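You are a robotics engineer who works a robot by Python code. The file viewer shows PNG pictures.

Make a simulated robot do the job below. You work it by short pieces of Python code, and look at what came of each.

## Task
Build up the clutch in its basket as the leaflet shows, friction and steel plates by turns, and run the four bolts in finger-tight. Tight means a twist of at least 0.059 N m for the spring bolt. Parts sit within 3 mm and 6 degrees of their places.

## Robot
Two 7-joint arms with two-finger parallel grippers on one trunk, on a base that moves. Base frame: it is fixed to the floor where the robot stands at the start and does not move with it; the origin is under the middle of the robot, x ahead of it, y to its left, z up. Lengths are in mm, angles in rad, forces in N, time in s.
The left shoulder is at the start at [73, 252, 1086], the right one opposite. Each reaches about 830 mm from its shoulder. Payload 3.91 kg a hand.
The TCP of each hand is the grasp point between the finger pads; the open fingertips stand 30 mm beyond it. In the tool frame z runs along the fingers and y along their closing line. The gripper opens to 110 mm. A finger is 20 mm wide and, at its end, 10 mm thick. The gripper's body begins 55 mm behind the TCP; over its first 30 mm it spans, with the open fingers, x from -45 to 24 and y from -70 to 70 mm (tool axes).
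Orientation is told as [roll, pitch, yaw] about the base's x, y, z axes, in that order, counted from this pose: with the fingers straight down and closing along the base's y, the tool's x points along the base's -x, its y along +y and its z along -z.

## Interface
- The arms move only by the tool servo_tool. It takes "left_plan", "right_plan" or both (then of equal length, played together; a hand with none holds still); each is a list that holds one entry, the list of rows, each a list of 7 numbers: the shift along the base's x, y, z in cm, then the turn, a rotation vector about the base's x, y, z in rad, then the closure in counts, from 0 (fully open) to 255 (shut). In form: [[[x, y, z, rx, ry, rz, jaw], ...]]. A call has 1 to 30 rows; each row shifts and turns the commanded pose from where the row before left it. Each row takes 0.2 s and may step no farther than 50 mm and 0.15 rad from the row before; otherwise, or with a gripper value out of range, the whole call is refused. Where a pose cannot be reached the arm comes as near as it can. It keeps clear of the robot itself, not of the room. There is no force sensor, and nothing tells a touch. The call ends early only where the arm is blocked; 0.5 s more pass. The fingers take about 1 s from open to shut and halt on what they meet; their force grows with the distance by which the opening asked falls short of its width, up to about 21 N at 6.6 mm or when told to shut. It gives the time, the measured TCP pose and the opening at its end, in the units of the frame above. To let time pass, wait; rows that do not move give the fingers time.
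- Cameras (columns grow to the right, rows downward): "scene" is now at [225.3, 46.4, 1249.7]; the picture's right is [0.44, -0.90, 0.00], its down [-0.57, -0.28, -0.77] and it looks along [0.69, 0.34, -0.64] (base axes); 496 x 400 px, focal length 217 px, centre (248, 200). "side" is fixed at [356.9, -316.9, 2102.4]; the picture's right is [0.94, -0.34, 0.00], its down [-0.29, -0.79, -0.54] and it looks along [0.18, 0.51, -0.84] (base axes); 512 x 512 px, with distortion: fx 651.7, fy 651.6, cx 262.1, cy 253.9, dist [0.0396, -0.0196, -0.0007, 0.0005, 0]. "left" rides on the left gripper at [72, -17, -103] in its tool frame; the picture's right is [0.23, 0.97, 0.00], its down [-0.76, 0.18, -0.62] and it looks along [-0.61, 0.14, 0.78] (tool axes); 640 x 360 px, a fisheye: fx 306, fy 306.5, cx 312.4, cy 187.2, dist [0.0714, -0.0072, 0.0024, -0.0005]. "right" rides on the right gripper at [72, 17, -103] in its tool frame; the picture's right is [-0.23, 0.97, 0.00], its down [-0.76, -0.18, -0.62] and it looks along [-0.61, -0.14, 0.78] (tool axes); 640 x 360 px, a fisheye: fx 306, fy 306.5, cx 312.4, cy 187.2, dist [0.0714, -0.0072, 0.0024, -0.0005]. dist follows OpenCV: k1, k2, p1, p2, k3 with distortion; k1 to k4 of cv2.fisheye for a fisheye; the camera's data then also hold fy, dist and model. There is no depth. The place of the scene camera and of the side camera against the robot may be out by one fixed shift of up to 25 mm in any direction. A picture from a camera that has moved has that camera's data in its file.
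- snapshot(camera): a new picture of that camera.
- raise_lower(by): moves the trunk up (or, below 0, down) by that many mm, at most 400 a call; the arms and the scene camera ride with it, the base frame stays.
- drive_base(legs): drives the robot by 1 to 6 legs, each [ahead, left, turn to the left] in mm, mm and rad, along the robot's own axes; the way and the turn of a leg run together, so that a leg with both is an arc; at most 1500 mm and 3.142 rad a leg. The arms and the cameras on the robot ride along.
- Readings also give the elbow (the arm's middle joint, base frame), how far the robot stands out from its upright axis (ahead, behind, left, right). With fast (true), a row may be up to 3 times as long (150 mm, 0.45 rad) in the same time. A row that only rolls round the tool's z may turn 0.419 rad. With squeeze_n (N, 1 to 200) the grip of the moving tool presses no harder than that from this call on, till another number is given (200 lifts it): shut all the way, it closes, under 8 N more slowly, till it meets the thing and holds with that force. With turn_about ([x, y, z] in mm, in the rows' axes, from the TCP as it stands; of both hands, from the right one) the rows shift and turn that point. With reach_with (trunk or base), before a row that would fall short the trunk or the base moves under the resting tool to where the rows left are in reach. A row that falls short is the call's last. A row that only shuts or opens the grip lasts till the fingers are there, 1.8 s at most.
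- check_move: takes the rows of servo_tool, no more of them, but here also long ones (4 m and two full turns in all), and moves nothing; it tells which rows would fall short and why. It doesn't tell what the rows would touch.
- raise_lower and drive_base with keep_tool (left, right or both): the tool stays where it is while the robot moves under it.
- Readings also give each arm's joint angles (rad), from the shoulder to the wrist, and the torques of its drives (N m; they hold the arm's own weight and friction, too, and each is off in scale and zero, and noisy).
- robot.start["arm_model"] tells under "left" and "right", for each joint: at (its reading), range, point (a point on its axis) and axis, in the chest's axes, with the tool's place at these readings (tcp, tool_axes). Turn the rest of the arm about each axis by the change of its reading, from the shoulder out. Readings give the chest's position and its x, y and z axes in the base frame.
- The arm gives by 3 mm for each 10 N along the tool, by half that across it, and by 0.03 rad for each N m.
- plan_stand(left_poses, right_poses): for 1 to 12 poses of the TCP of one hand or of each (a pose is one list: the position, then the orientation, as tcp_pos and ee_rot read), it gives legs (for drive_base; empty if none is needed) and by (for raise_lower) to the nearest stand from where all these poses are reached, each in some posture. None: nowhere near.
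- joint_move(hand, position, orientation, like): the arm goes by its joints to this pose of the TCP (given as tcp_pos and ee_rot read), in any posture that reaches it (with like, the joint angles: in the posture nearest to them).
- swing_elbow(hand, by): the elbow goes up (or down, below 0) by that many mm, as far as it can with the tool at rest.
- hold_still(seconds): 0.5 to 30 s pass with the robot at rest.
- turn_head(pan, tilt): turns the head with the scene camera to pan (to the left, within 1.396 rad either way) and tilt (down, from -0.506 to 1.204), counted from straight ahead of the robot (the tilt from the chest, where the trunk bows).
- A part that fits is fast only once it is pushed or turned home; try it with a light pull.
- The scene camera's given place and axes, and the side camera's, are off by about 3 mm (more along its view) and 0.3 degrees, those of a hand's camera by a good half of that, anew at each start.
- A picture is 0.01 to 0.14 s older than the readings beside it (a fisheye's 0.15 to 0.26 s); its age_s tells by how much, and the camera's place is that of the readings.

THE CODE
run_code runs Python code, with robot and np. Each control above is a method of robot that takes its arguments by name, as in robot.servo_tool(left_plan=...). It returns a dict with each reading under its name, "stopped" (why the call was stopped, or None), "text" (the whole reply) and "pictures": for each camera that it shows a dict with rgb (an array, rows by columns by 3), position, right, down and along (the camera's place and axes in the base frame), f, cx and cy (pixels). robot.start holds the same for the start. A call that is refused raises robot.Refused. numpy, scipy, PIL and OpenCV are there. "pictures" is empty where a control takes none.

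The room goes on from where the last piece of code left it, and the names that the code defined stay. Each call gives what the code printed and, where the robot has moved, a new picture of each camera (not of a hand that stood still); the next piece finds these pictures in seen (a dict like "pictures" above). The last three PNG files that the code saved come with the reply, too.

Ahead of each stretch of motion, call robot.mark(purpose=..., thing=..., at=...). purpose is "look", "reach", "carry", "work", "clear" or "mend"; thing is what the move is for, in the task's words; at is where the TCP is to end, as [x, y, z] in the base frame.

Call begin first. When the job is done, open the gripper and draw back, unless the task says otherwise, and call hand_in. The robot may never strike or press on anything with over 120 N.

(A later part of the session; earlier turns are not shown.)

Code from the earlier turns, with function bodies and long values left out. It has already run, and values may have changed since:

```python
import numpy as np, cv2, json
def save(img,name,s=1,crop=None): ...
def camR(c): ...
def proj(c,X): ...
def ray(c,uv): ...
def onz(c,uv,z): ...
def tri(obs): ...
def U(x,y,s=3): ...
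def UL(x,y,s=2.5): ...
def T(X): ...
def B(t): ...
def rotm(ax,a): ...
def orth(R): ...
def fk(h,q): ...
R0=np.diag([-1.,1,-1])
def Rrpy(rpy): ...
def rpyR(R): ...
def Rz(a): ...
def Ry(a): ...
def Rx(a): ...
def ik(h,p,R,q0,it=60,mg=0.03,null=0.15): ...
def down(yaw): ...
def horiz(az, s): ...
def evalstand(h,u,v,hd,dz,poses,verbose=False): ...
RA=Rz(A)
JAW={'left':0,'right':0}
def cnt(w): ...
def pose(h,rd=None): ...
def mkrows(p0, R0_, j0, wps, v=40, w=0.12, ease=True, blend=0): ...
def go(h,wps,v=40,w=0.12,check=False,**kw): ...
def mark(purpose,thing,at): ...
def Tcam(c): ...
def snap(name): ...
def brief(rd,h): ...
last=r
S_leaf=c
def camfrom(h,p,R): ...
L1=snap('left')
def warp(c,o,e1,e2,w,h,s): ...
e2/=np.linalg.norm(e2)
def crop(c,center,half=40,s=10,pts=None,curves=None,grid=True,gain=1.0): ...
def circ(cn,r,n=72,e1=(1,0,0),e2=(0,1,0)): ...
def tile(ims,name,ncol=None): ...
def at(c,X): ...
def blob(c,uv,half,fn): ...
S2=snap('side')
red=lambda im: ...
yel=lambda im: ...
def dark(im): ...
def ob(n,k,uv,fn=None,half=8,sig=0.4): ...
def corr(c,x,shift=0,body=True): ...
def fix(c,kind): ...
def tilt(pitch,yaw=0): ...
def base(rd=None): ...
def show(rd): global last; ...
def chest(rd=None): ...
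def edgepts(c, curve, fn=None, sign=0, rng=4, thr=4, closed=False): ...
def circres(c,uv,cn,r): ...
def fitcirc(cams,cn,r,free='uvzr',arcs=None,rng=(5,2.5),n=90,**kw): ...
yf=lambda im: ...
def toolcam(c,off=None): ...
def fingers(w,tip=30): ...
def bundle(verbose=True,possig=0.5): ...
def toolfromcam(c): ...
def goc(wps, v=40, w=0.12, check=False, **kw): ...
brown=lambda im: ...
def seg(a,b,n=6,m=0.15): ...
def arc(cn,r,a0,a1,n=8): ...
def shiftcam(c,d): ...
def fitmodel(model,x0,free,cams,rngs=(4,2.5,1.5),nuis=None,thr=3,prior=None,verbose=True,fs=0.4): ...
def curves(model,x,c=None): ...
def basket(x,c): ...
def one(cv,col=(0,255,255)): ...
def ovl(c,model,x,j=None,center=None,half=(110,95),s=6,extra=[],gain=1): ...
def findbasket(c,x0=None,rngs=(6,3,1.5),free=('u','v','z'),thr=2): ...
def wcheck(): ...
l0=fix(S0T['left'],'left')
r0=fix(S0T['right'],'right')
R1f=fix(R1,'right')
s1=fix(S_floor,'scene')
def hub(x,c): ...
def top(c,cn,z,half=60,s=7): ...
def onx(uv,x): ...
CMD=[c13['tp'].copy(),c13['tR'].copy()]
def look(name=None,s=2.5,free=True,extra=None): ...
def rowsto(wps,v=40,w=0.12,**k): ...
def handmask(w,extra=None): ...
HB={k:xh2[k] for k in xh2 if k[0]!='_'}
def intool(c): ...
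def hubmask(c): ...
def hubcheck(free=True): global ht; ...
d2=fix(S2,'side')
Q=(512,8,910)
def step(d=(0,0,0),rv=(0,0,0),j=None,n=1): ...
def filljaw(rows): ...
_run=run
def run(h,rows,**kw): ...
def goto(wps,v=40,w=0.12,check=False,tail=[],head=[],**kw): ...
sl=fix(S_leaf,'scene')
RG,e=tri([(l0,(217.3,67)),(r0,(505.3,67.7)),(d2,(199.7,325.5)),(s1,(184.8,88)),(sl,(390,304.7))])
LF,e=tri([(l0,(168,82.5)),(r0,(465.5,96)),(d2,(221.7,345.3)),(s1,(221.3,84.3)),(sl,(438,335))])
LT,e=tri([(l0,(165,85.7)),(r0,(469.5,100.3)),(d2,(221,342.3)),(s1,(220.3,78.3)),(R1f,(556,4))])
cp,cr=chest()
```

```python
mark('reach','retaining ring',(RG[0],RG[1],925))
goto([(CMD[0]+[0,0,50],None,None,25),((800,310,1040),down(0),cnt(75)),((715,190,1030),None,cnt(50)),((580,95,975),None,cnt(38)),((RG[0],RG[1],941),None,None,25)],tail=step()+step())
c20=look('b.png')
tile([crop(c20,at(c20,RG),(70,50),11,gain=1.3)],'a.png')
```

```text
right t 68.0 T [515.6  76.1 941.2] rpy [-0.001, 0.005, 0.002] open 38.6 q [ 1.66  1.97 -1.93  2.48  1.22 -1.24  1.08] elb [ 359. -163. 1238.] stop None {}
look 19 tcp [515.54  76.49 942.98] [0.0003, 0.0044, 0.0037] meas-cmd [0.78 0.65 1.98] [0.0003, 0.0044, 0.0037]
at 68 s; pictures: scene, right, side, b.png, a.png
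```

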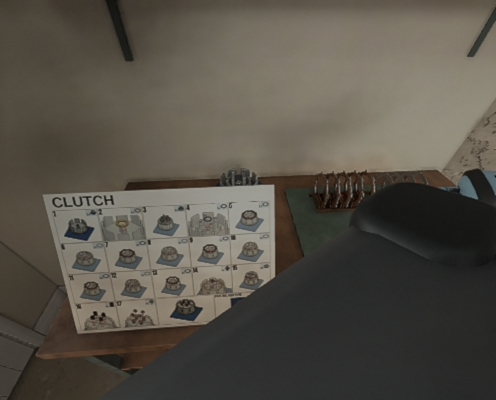

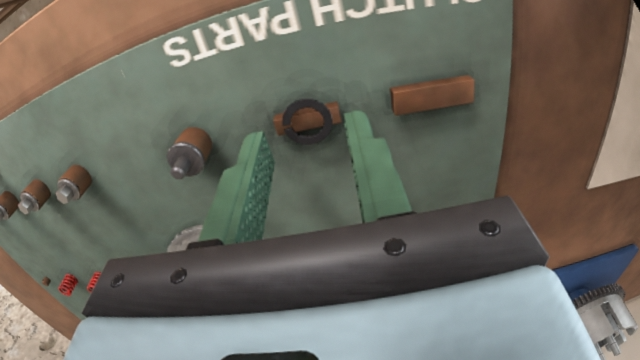

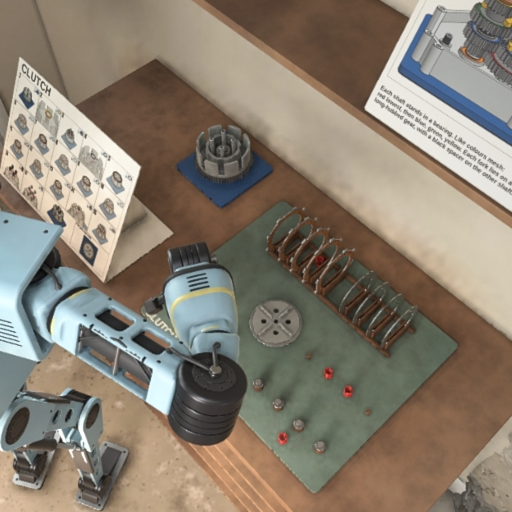

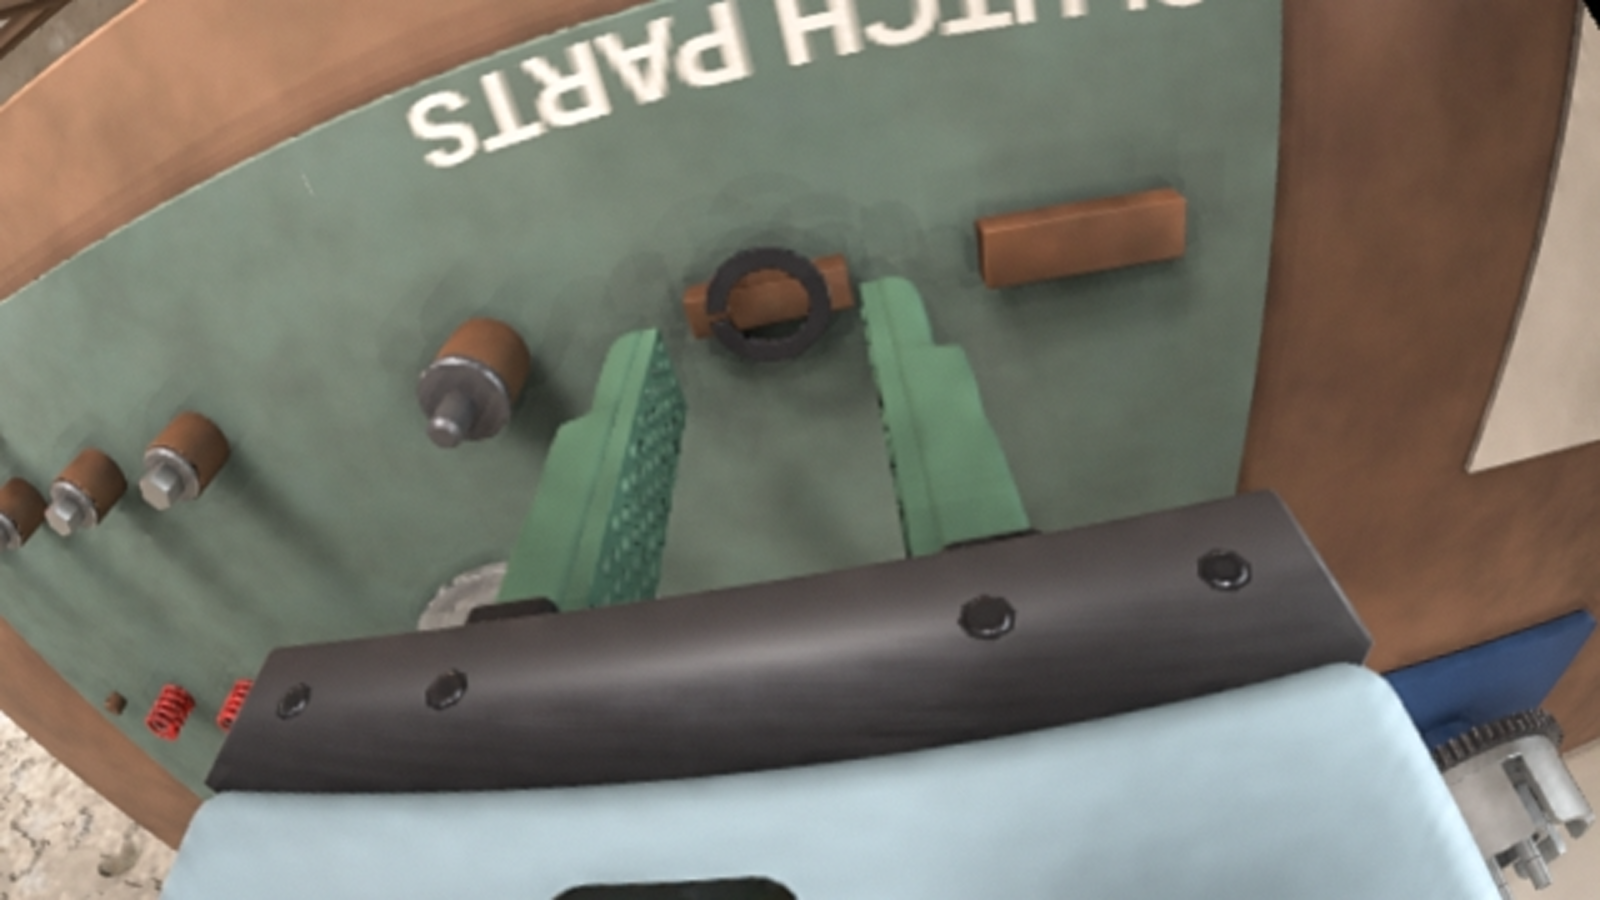

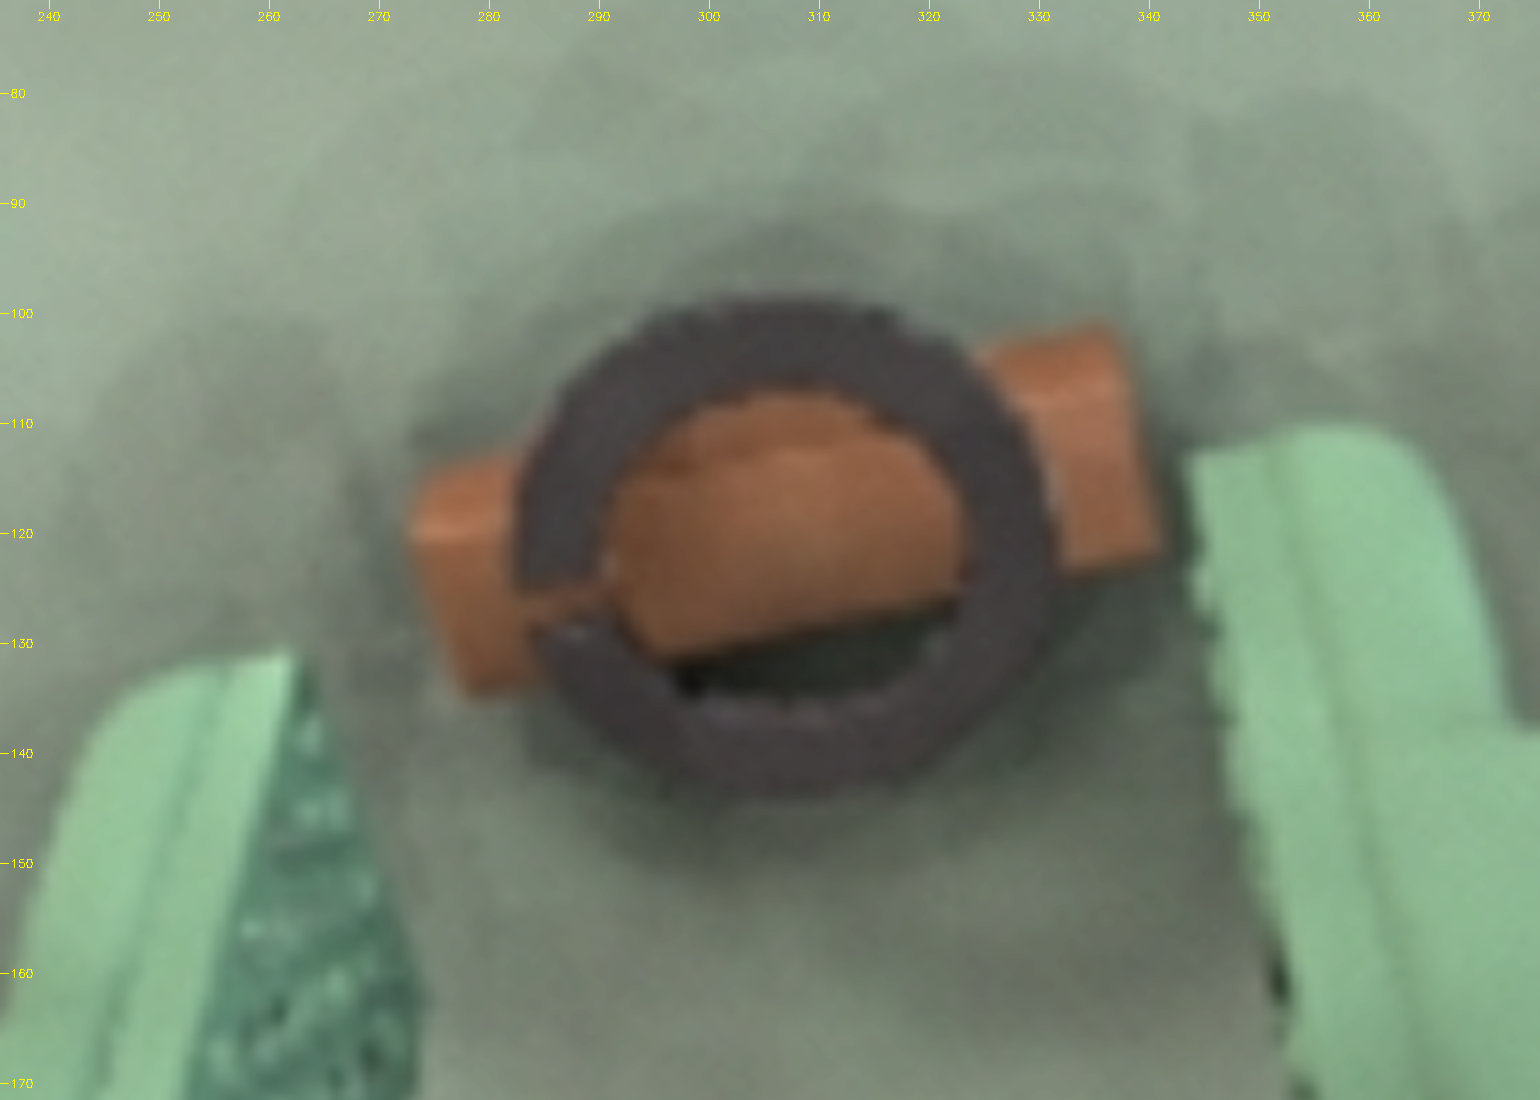

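```python
def ring(x,c):
    cn=np.array([x['u'],x['v'],x['z']]); Rt=Ry(x.get('ty',0))@Rx(x.get('tx',0))
    return [cn+circ((0,0,0),x['ro'],60)@Rt.T,cn+circ((0,0,0),x['ri'],48)@Rt.T]
xr=fitmodel(ring,dict(u=RG[0],v=RG[1],z=897,ro=13,ri=8.7),['u','v','ro','ri'],[c20],rngs=(4,2,1.5))
xr2=fitmodel(ring,xr,['u','v','z','ro','ri'],[c20,l0,r0,R1f],rngs=(2,1.5),nuis=1.2)
print(onz(c20,[(273.3,120.5),(278,134.5),(341,121.5),(337.5,106.5)],895.5))
tile([ovl(c20,ring,xr,half=(60,45),s=11,gain=1.3)],'a.png')
```

```text
{'u': (514.5, 0.067), 'v': (76.37, 0.076), 'ro': (13.69, 0.066), 'ri': (8.53, 0.077)} n 102 mad 0.33 
{'u': (513.87, 0.832), 'v': (76.26, 0.784), 'z': (898.18, 1.361), 'ro': (13.56, 0.104), 'ri': (8.46, 0.088)} n 342 mad 0.28 [[0.0, -0.3, -0.1], [-0.1, -0.2, -0.1], [-0.2, 0.7, 0.3], [0.3, -0.2, -0.0]]
[[509.95  58.7  895.5 ]
 [518.87  58.73 895.5 ]
 [518.95  94.34 895.5 ]
 [509.85  94.12 895.5 ]]
at 68 s; pictures: a.png
```

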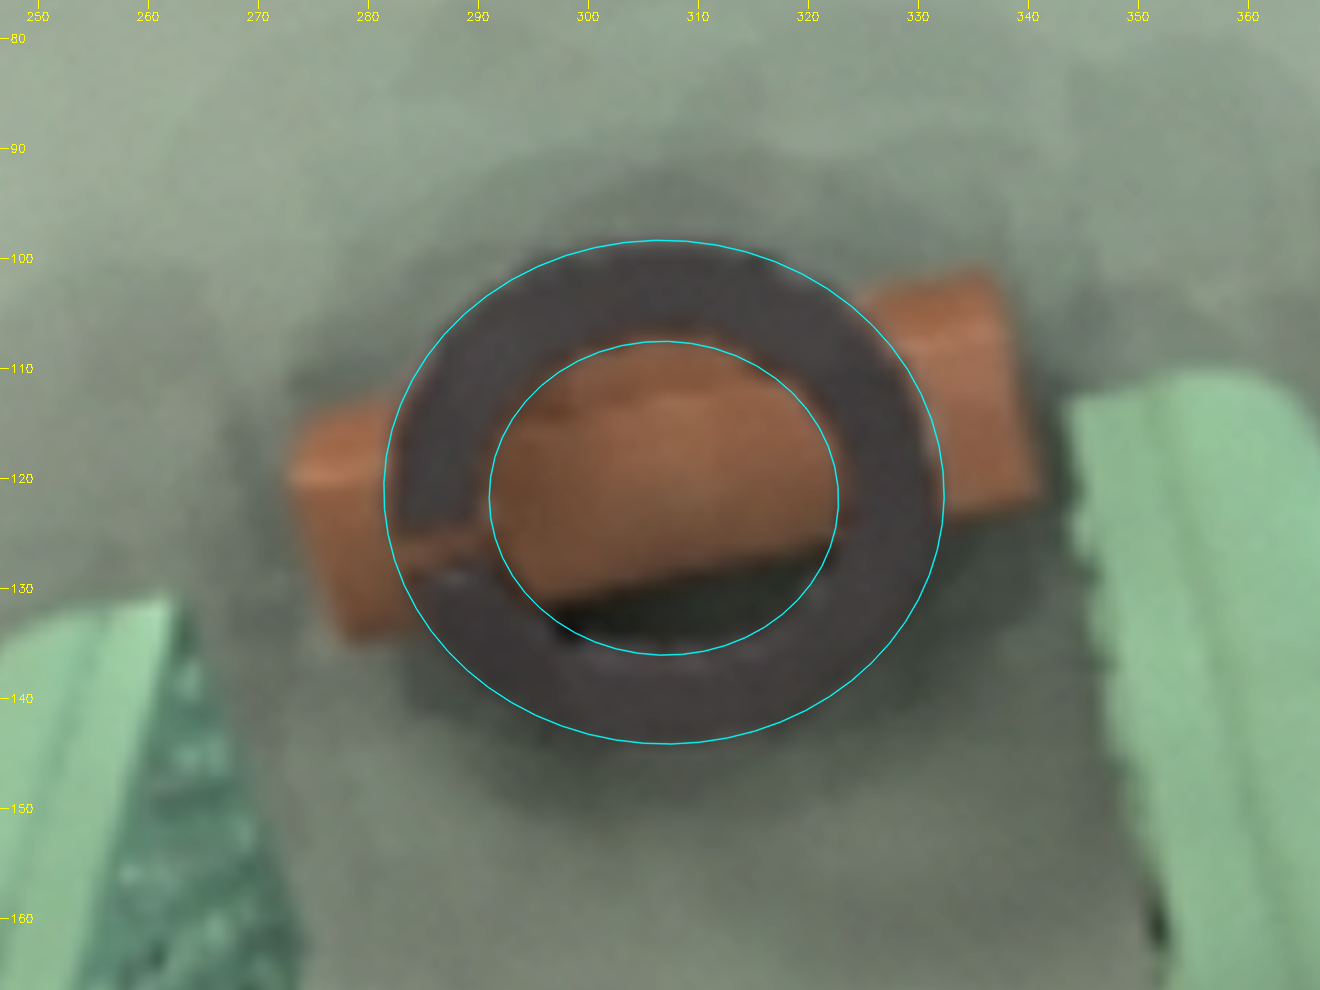

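```python
run('right',step((-1.2,-0.15,-12.5),(0,-0.002,-0.002),j=cnt(31.8),n=2)+step())
c21=look()
RNG=dict(ro=13.6,ri=8.5)
xr=fitmodel(ring,dict(u=514.3,v=76.3,z=897,**RNG),['u','v','z'],[c21],rngs=(5,2,1.5))
print('ring - tips',np.array([xr['u'],xr['v'],xr['z']])-(c21['tp']+c21['tR']@[0,0,30]))
tile([ovl(c21,ring,xr,half=(70,45),s=11,gain=1.3)],'a.png')
```

```text
right t 68.8 T [514.7  76.7 929.4] rpy [-0.002, -0.002, -0.009] open 31.7 q [ 1.64  1.95 -1.97  2.46  1.17 -1.2   1.11] elb [ 364. -163. 1242.] stop None {}
look 20 tcp [514.71  76.23 927.99] [-0.0007, -0.0025, -0.0066] meas-cmd [ 0.96  0.38 -1.01] [-0.0008, -0.0013, -0.0054]
{'u': (514.64, 0.281), 'v': (76.36, 0.101), 'z': (894.94, 0.556)} n 94 mad 0.24 
ring - tips [-0.14  0.15 -3.05]
at 69 s; pictures: scene, right, side, a.png
```

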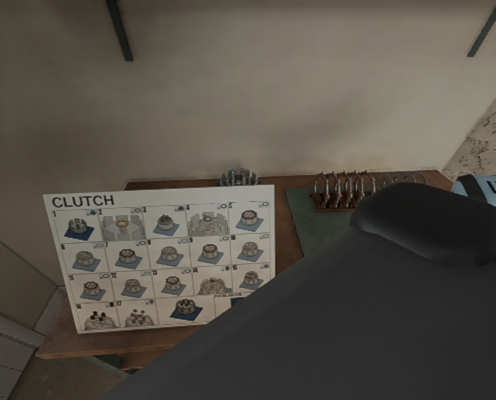

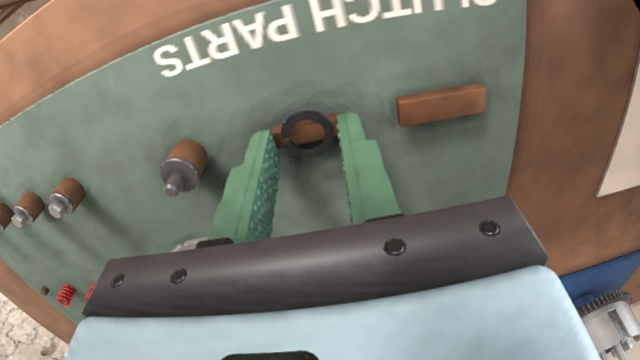

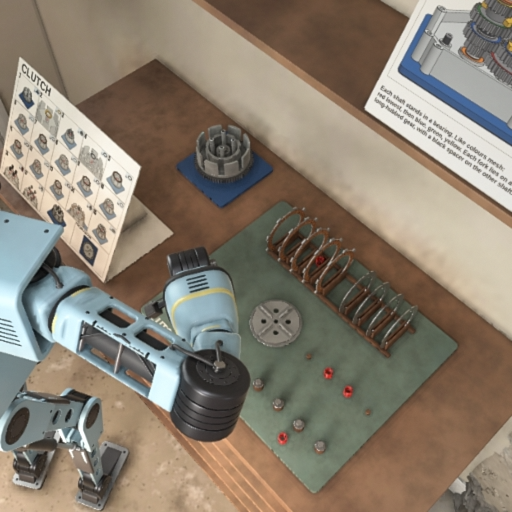

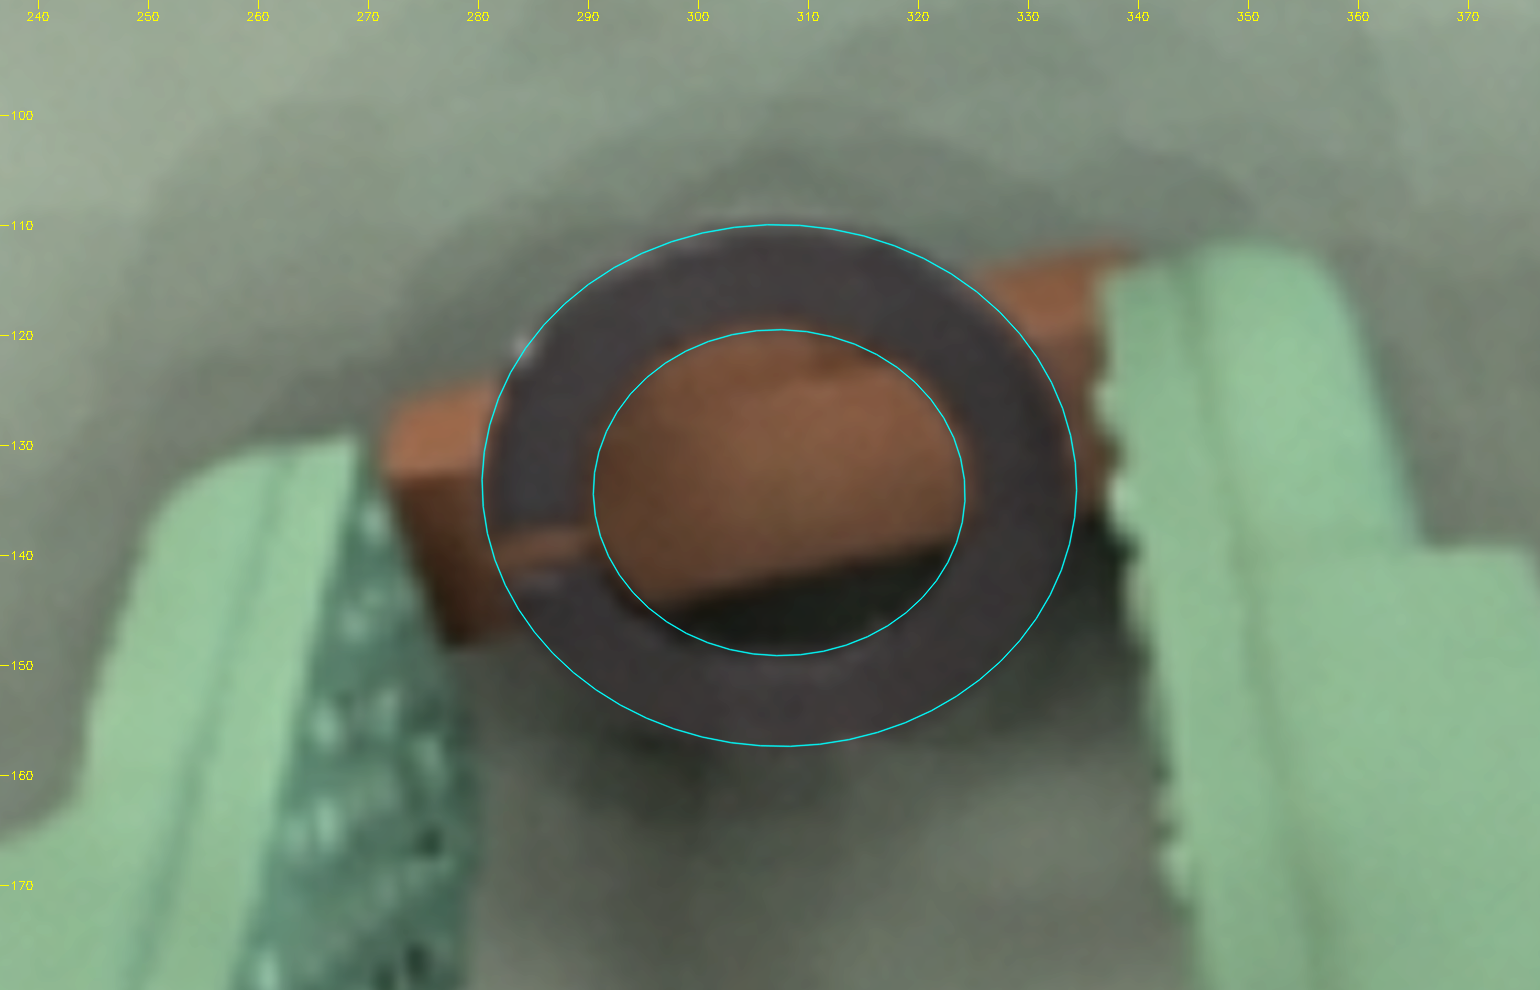

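```python
run('right',step((0,0.1,-5.7))+step()+step()+step(j=255))
c22=look(free=False); print(last['right_joint torques'])
rt=fitmodel(ring,dict(u=0,v=0,z=-29,**RNG),['u','v','z'],[intool(c22)],rngs=(4,2,1.5))
tile([ovl(intool(c22),ring,rt,half=(70,45),s=11,gain=1.3)],'a.png')
```

```text
right t 69.9 T [514.7  77.2 927. ] rpy [0.0, -0.001, -0.007] open 26.1 q [ 1.64  1.95 -1.97  2.46  1.17 -1.19  1.11] elb [ 365. -164. 1244.] stop None {}
look 21 tcp [513.99  76.6  926.3 ] [0.0006, -0.0043, -0.0046] meas-cmd [-0.    0.56  3.26] [0.0007, -0.0029, -0.0023]
[-1.86, 1.95, 3.66, 1.22, -0.17, 0.08, -0.02]
{'u': (-0.77, 0.305), 'v': (-0.196, 0.116), 'z': (-30.86, 0.597)} n 81 mad 0.27
at 70 s; pictures: scene, right, side, a.png
```

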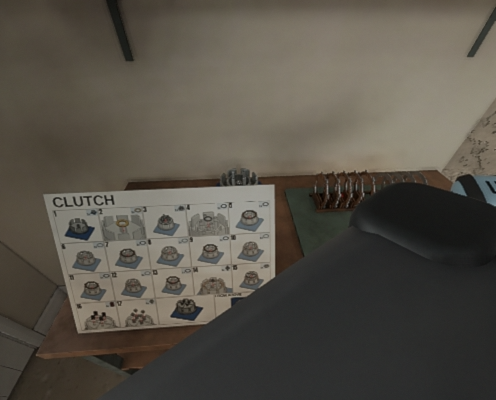

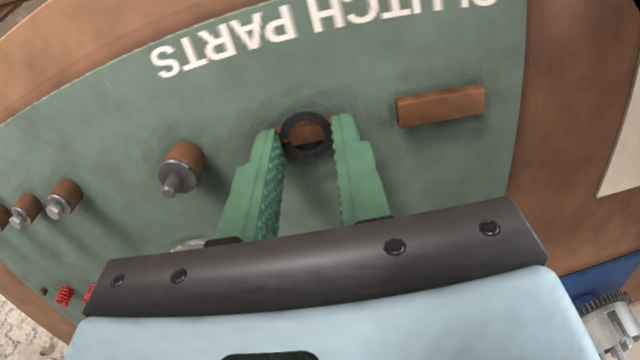

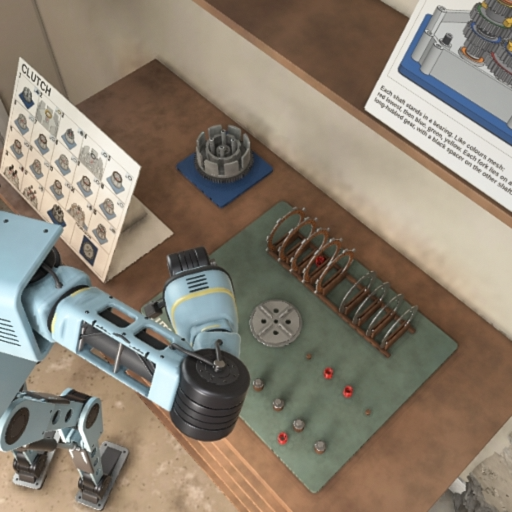

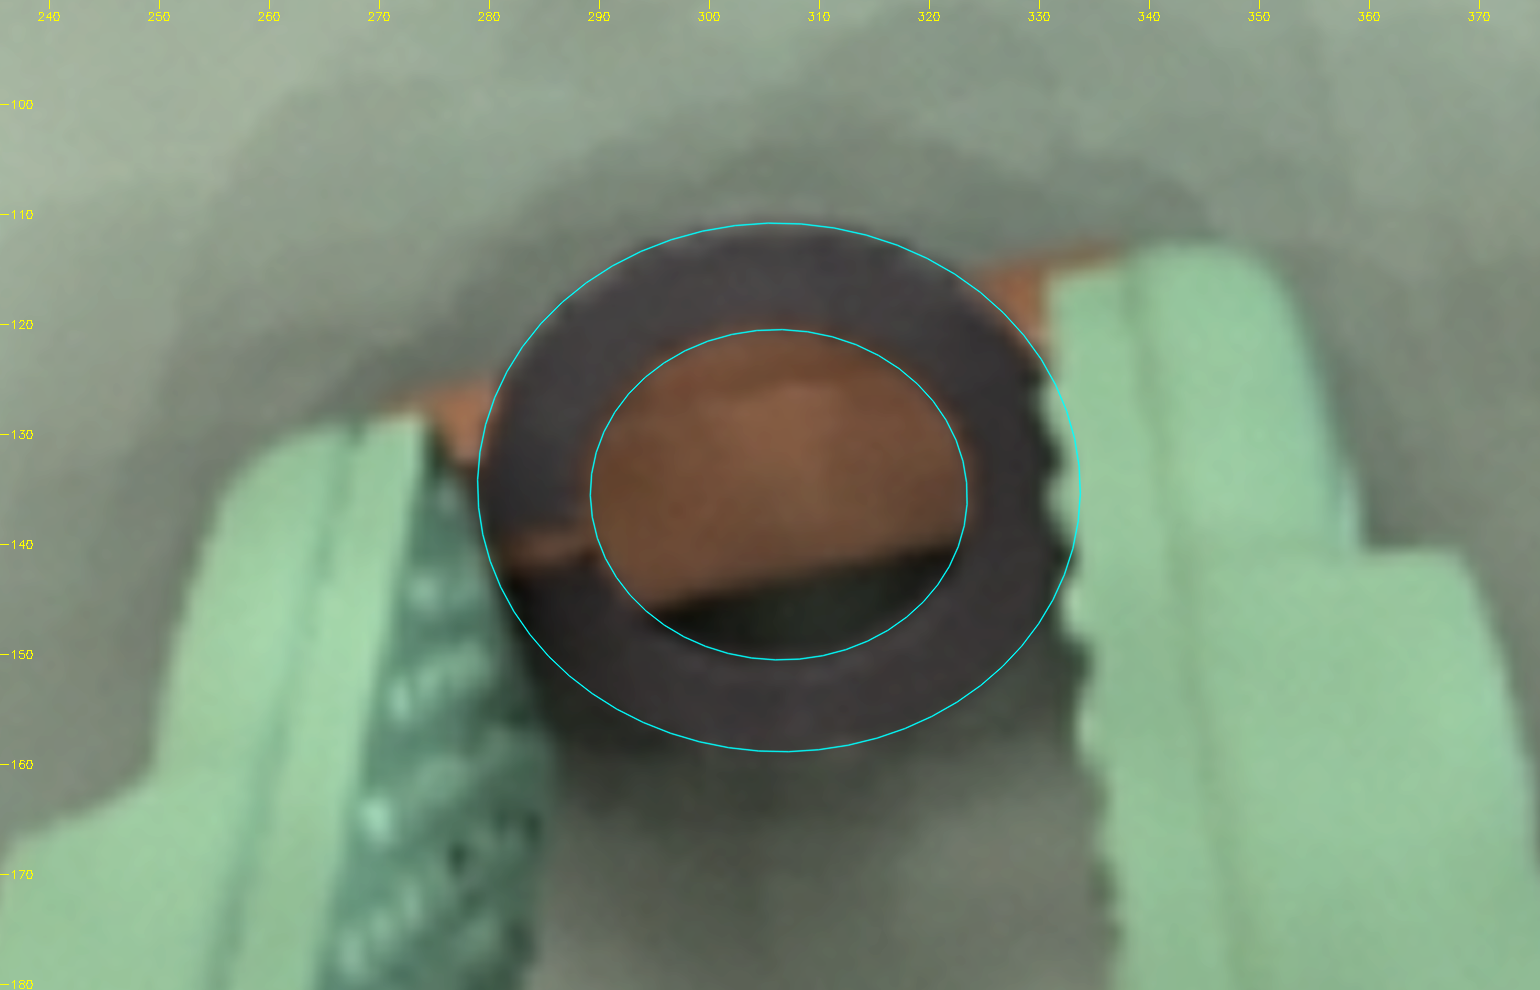

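```python
mark('carry','retaining ring',(836,363,978))
R=down(-0.02)
goto([(CMD[0]+[0,0,16],down(0),None,12),((580,95,975),None),((715,190,1035),None),((820,342,1040),R),((836,363.2,1020),R,None,15)],tail=step())
c23=look()
rt=fitmodel(ring,dict(u=-1.5,v=0,z=-29,**RNG),['u','v','ro','ri'],[intool(c23)],rngs=(4,2,1.5))
def ringmask(): return [proj(intool(c23),circ((rt['u'],rt['v'],rt['z']),14))]
c23['mask']=handmask(26.1,ringmask())
x23=findbasket(c23,free=('u','v','z','a'))
h23=fitmodel(hub,dict(HB,u=x23['u'],v=x23['v'],z=x23['z']+16.8,a=x23['a']),['u','v','z','a'],[c23],rngs=(3,2,1.5))
print('tcp-hub',c23['tp']-[h23['u'],h23['v'],h23['z']])
tile([ovl(c23,hub,h23,half=(130,100),s=6,gain=1.3,center=(310,110))],'a.png')
```

```text
right t 73.6 T [ 836.7  362.2 1020.8] rpy [-0.004, -0.001, -0.021] open 26.2 q [ 1.77  0.66 -1.67  1.02  1.62 -1.49  0.9 ] elb [ 618.  149. 1236.] stop None {}
look 22 tcp [ 836.24  362.72 1021.44] [-0.003, -0.0027, -0.0201] meas-cmd [ 0.24 -0.48  1.44] [-0.003, -0.0026, -0.0001]
{'u': (-1.76, 0.066), 'v': (0.016, 0.073), 'ro': (13.48, 0.079), 'ri': (8.51, 0.062)} n 83 mad 0.3 
{'u': (836.29, 0.058), 'v': (362.26, 0.052), 'z': (967.44, 0.131), 'a': (-0.013, 0.002)} n 130 mad 0.15 
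{'u': (836.18, 0.068), 'v': (362.55, 0.049), 'z': (984.78, 0.2), 'a': (-0.036, 0.006)} n 190 mad 0.2 
tcp-hub [ 0.06  0.16 36.67]
at 74 s; pictures: scene, right, side, a.png
```

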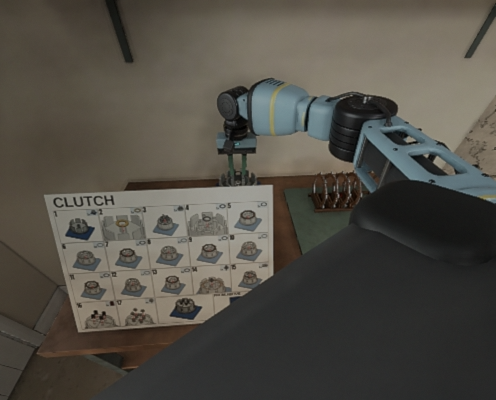

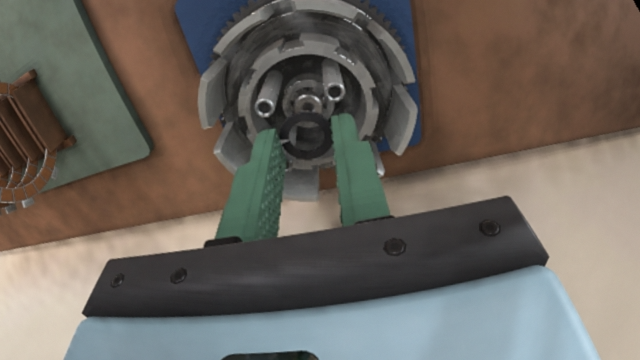

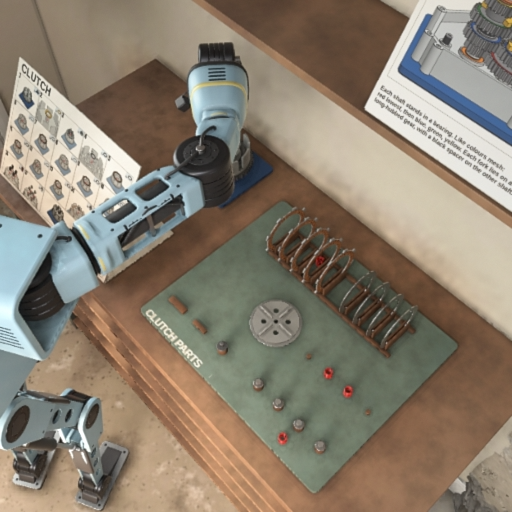

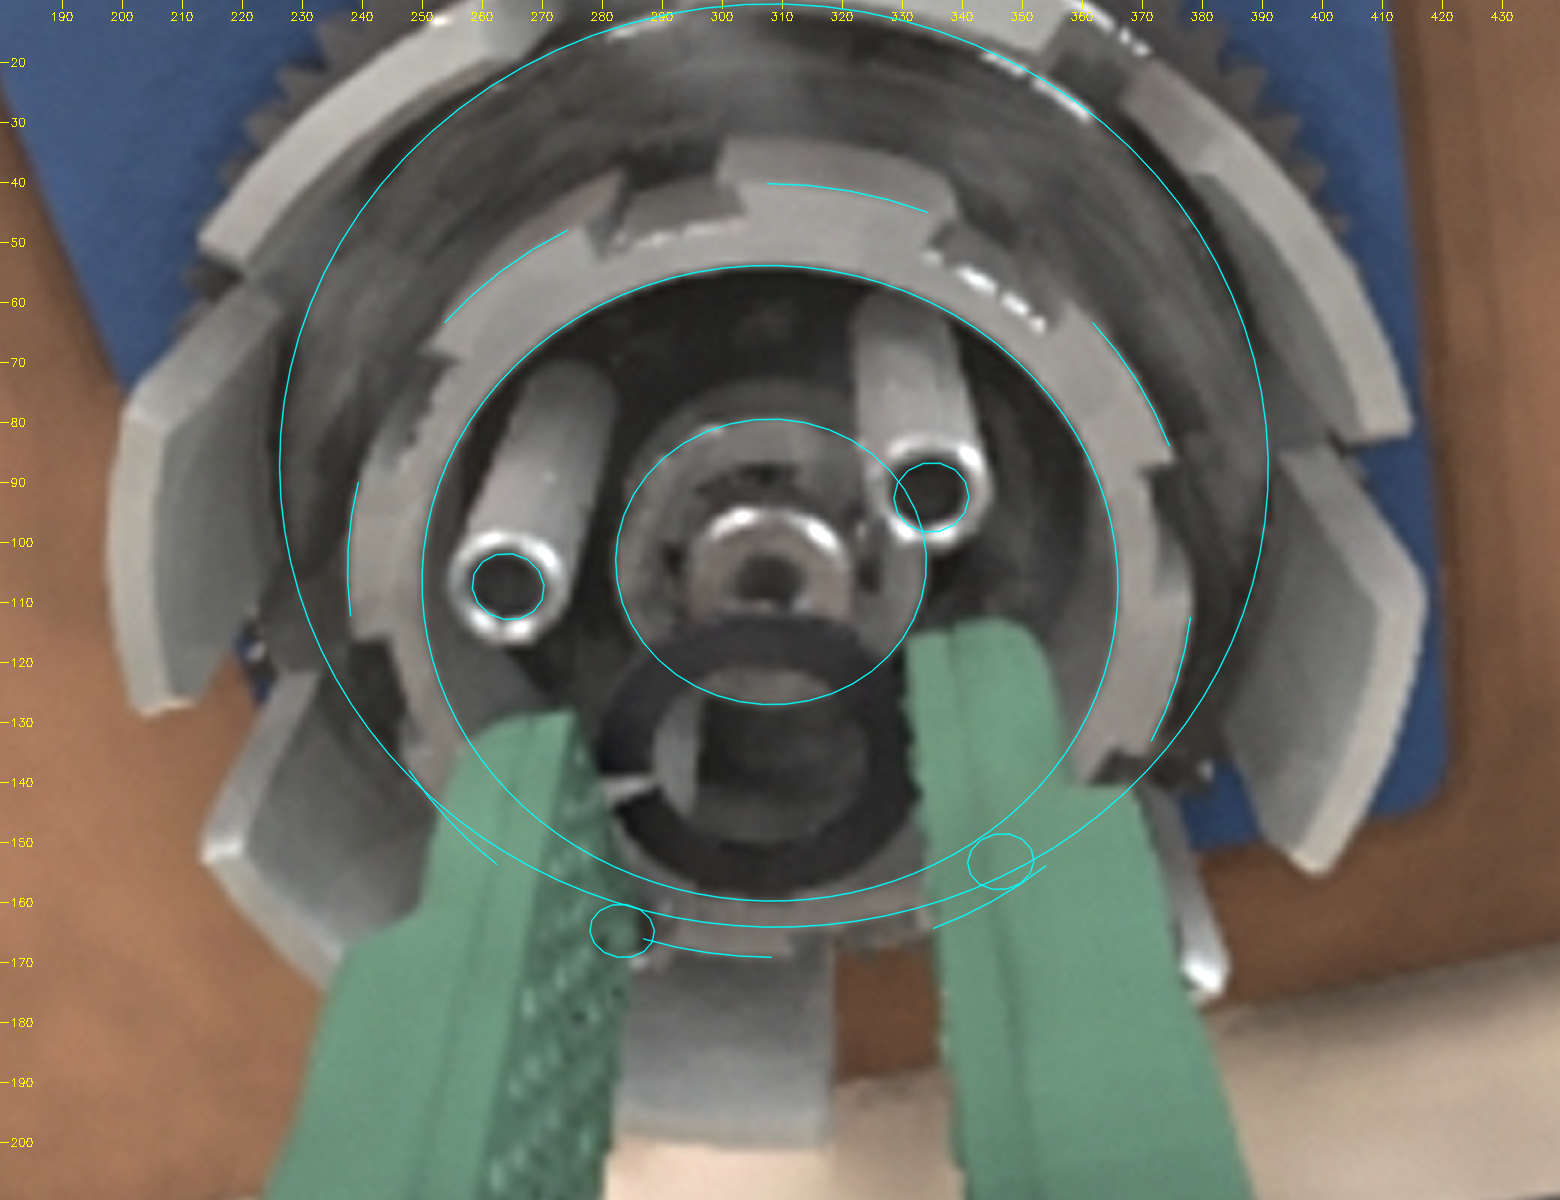

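```python
run('right',step((0.2,0,-15),(0.002,0.001,-0.008),n=2)+step((1.4,0,-18.5),n=2)+step())
def ringcheck(free=True,refit=True):
    global rt
    c=look(free=free,extra=ringmask()); x=findbasket(c,free=('u','v','z'))
    h=fitmodel(hub,dict(HB,u=x['u'],v=x['v'],z=x['z']+17,a=-0.03),['u','v','z','a'],[c],rngs=(3,2,1.5))
    if refit:
        t=intool(c); t['mask']=handmask(c['open']); r2=fitmodel(ring,rt,['u','v'],[t],rngs=(2,1.5),thr=2)
    rp=c['tp']+c['tR']@R0@[rt['u'],rt['v'],rt['z']]
    print('ring - shaft top',(rp-[x['u'],x['v'],x['z']-13]).round(2),(rp-[h['u'],h['v'],h['z']-30]).round(2))
    ex=[circ((x['u'],x['v'],x['z']-13),8.0),circ((x['u'],x['v'],x['z']-13),3.5),circ(rp,8.5),circ(rp,13.5)]
    tile([crop(c,(306,135),(70,55),11,gain=1.8,curves=ex)],'a.png'); return c,x
c24,x24=ringcheck()
```

```text
right t 74.7 T [837.7 363.3 988.2] rpy [-0.003, 0.0, -0.029] open 26.2 q [ 1.74  0.65 -1.7   0.99  1.63 -1.42  0.9 ] elb [ 619.  151. 1224.] stop None {}
look 23 tcp [838.38 363.3  987.56] [-0.0017, -0.0018, -0.0257] meas-cmd [0.72 0.22 0.7 ] [-0.0031, -0.0022, 0.0024]
{'u': (837.61, 0.048), 'v': (363.61, 0.042), 'z': (964.57, 0.094)} n 128 mad 0.13 
{'u': (837.53, 0.056), 'v': (363.88, 0.044), 'z': (981.82, 0.132), 'a': (-0.024, 0.008)} n 167 mad 0.19 
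{'u': (-1.669, 0.073), 'v': (0.069, 0.086)} n 77 mad 0.43 
ring - shaft top [-0.94 -0.3   6.98] [-0.86 -0.57  6.74]
at 75 s; pictures: scene, right, side, a.png
```

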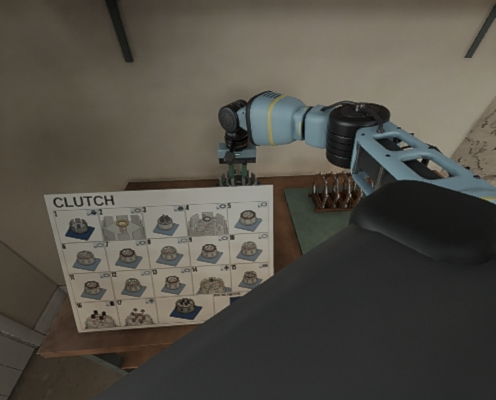

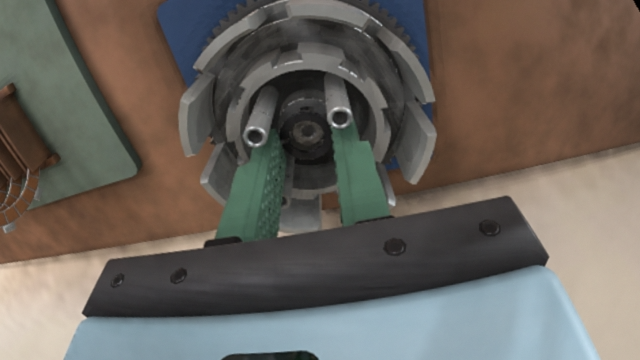

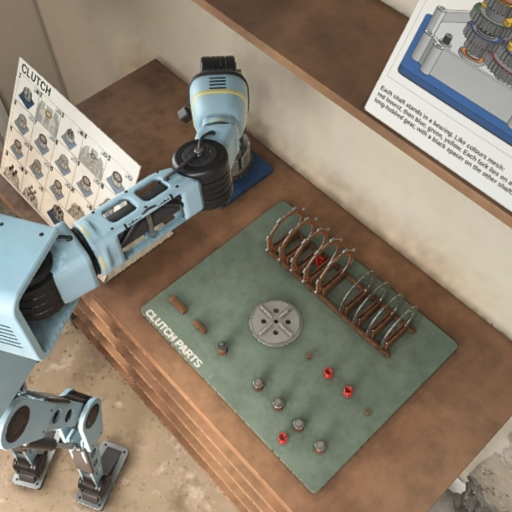

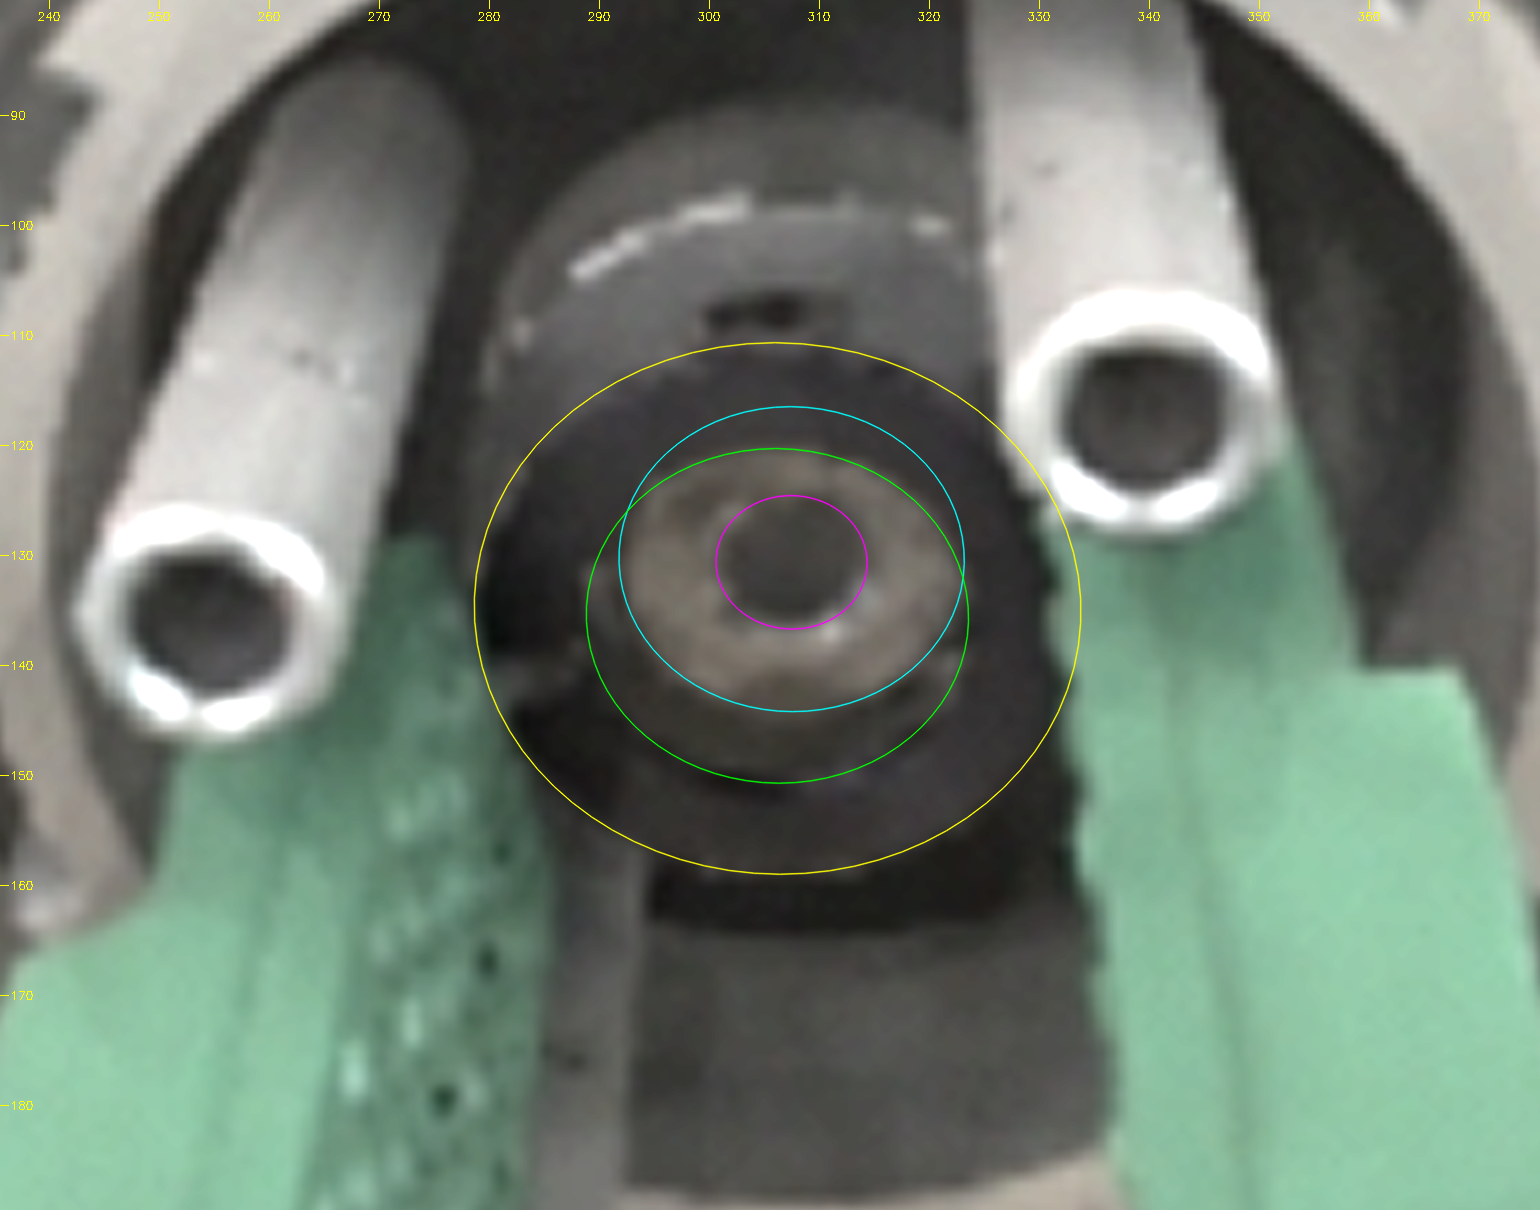

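```python
run('right',step((0.7,0.35,-4.6))+step()+step())
c25,x25=ringcheck()
```

```text
right t 75.4 T [837.6 363.2 988. ] rpy [-0.0, -0.003, -0.028] open 26.2 q [ 1.73  0.65 -1.7   0.98  1.62 -1.41  0.9 ] elb [ 621.  148. 1224.] stop None {}
look 24 tcp [836.98 363.46 987.91] [0.0027, -0.0049, -0.0276] meas-cmd [-1.56 -0.02  5.47] [0.0018, -0.005, -0.0001]
{'u': (835.54, 0.045), 'v': (363.54, 0.043), 'z': (968.27, 0.09)} n 130 mad 0.16 
{'u': (835.41, 0.055), 'v': (363.82, 0.043), 'z': (985.37, 0.128), 'a': (-0.034, 0.008)} n 168 mad 0.17 
{'u': (-1.562, 0.072), 'v': (-0.073, 0.097)} n 74 mad 0.39 
ring - shaft top [-0.17  0.06  3.63] [-0.05 -0.21  3.53]
at 75 s; pictures: scene, side, a.png
```

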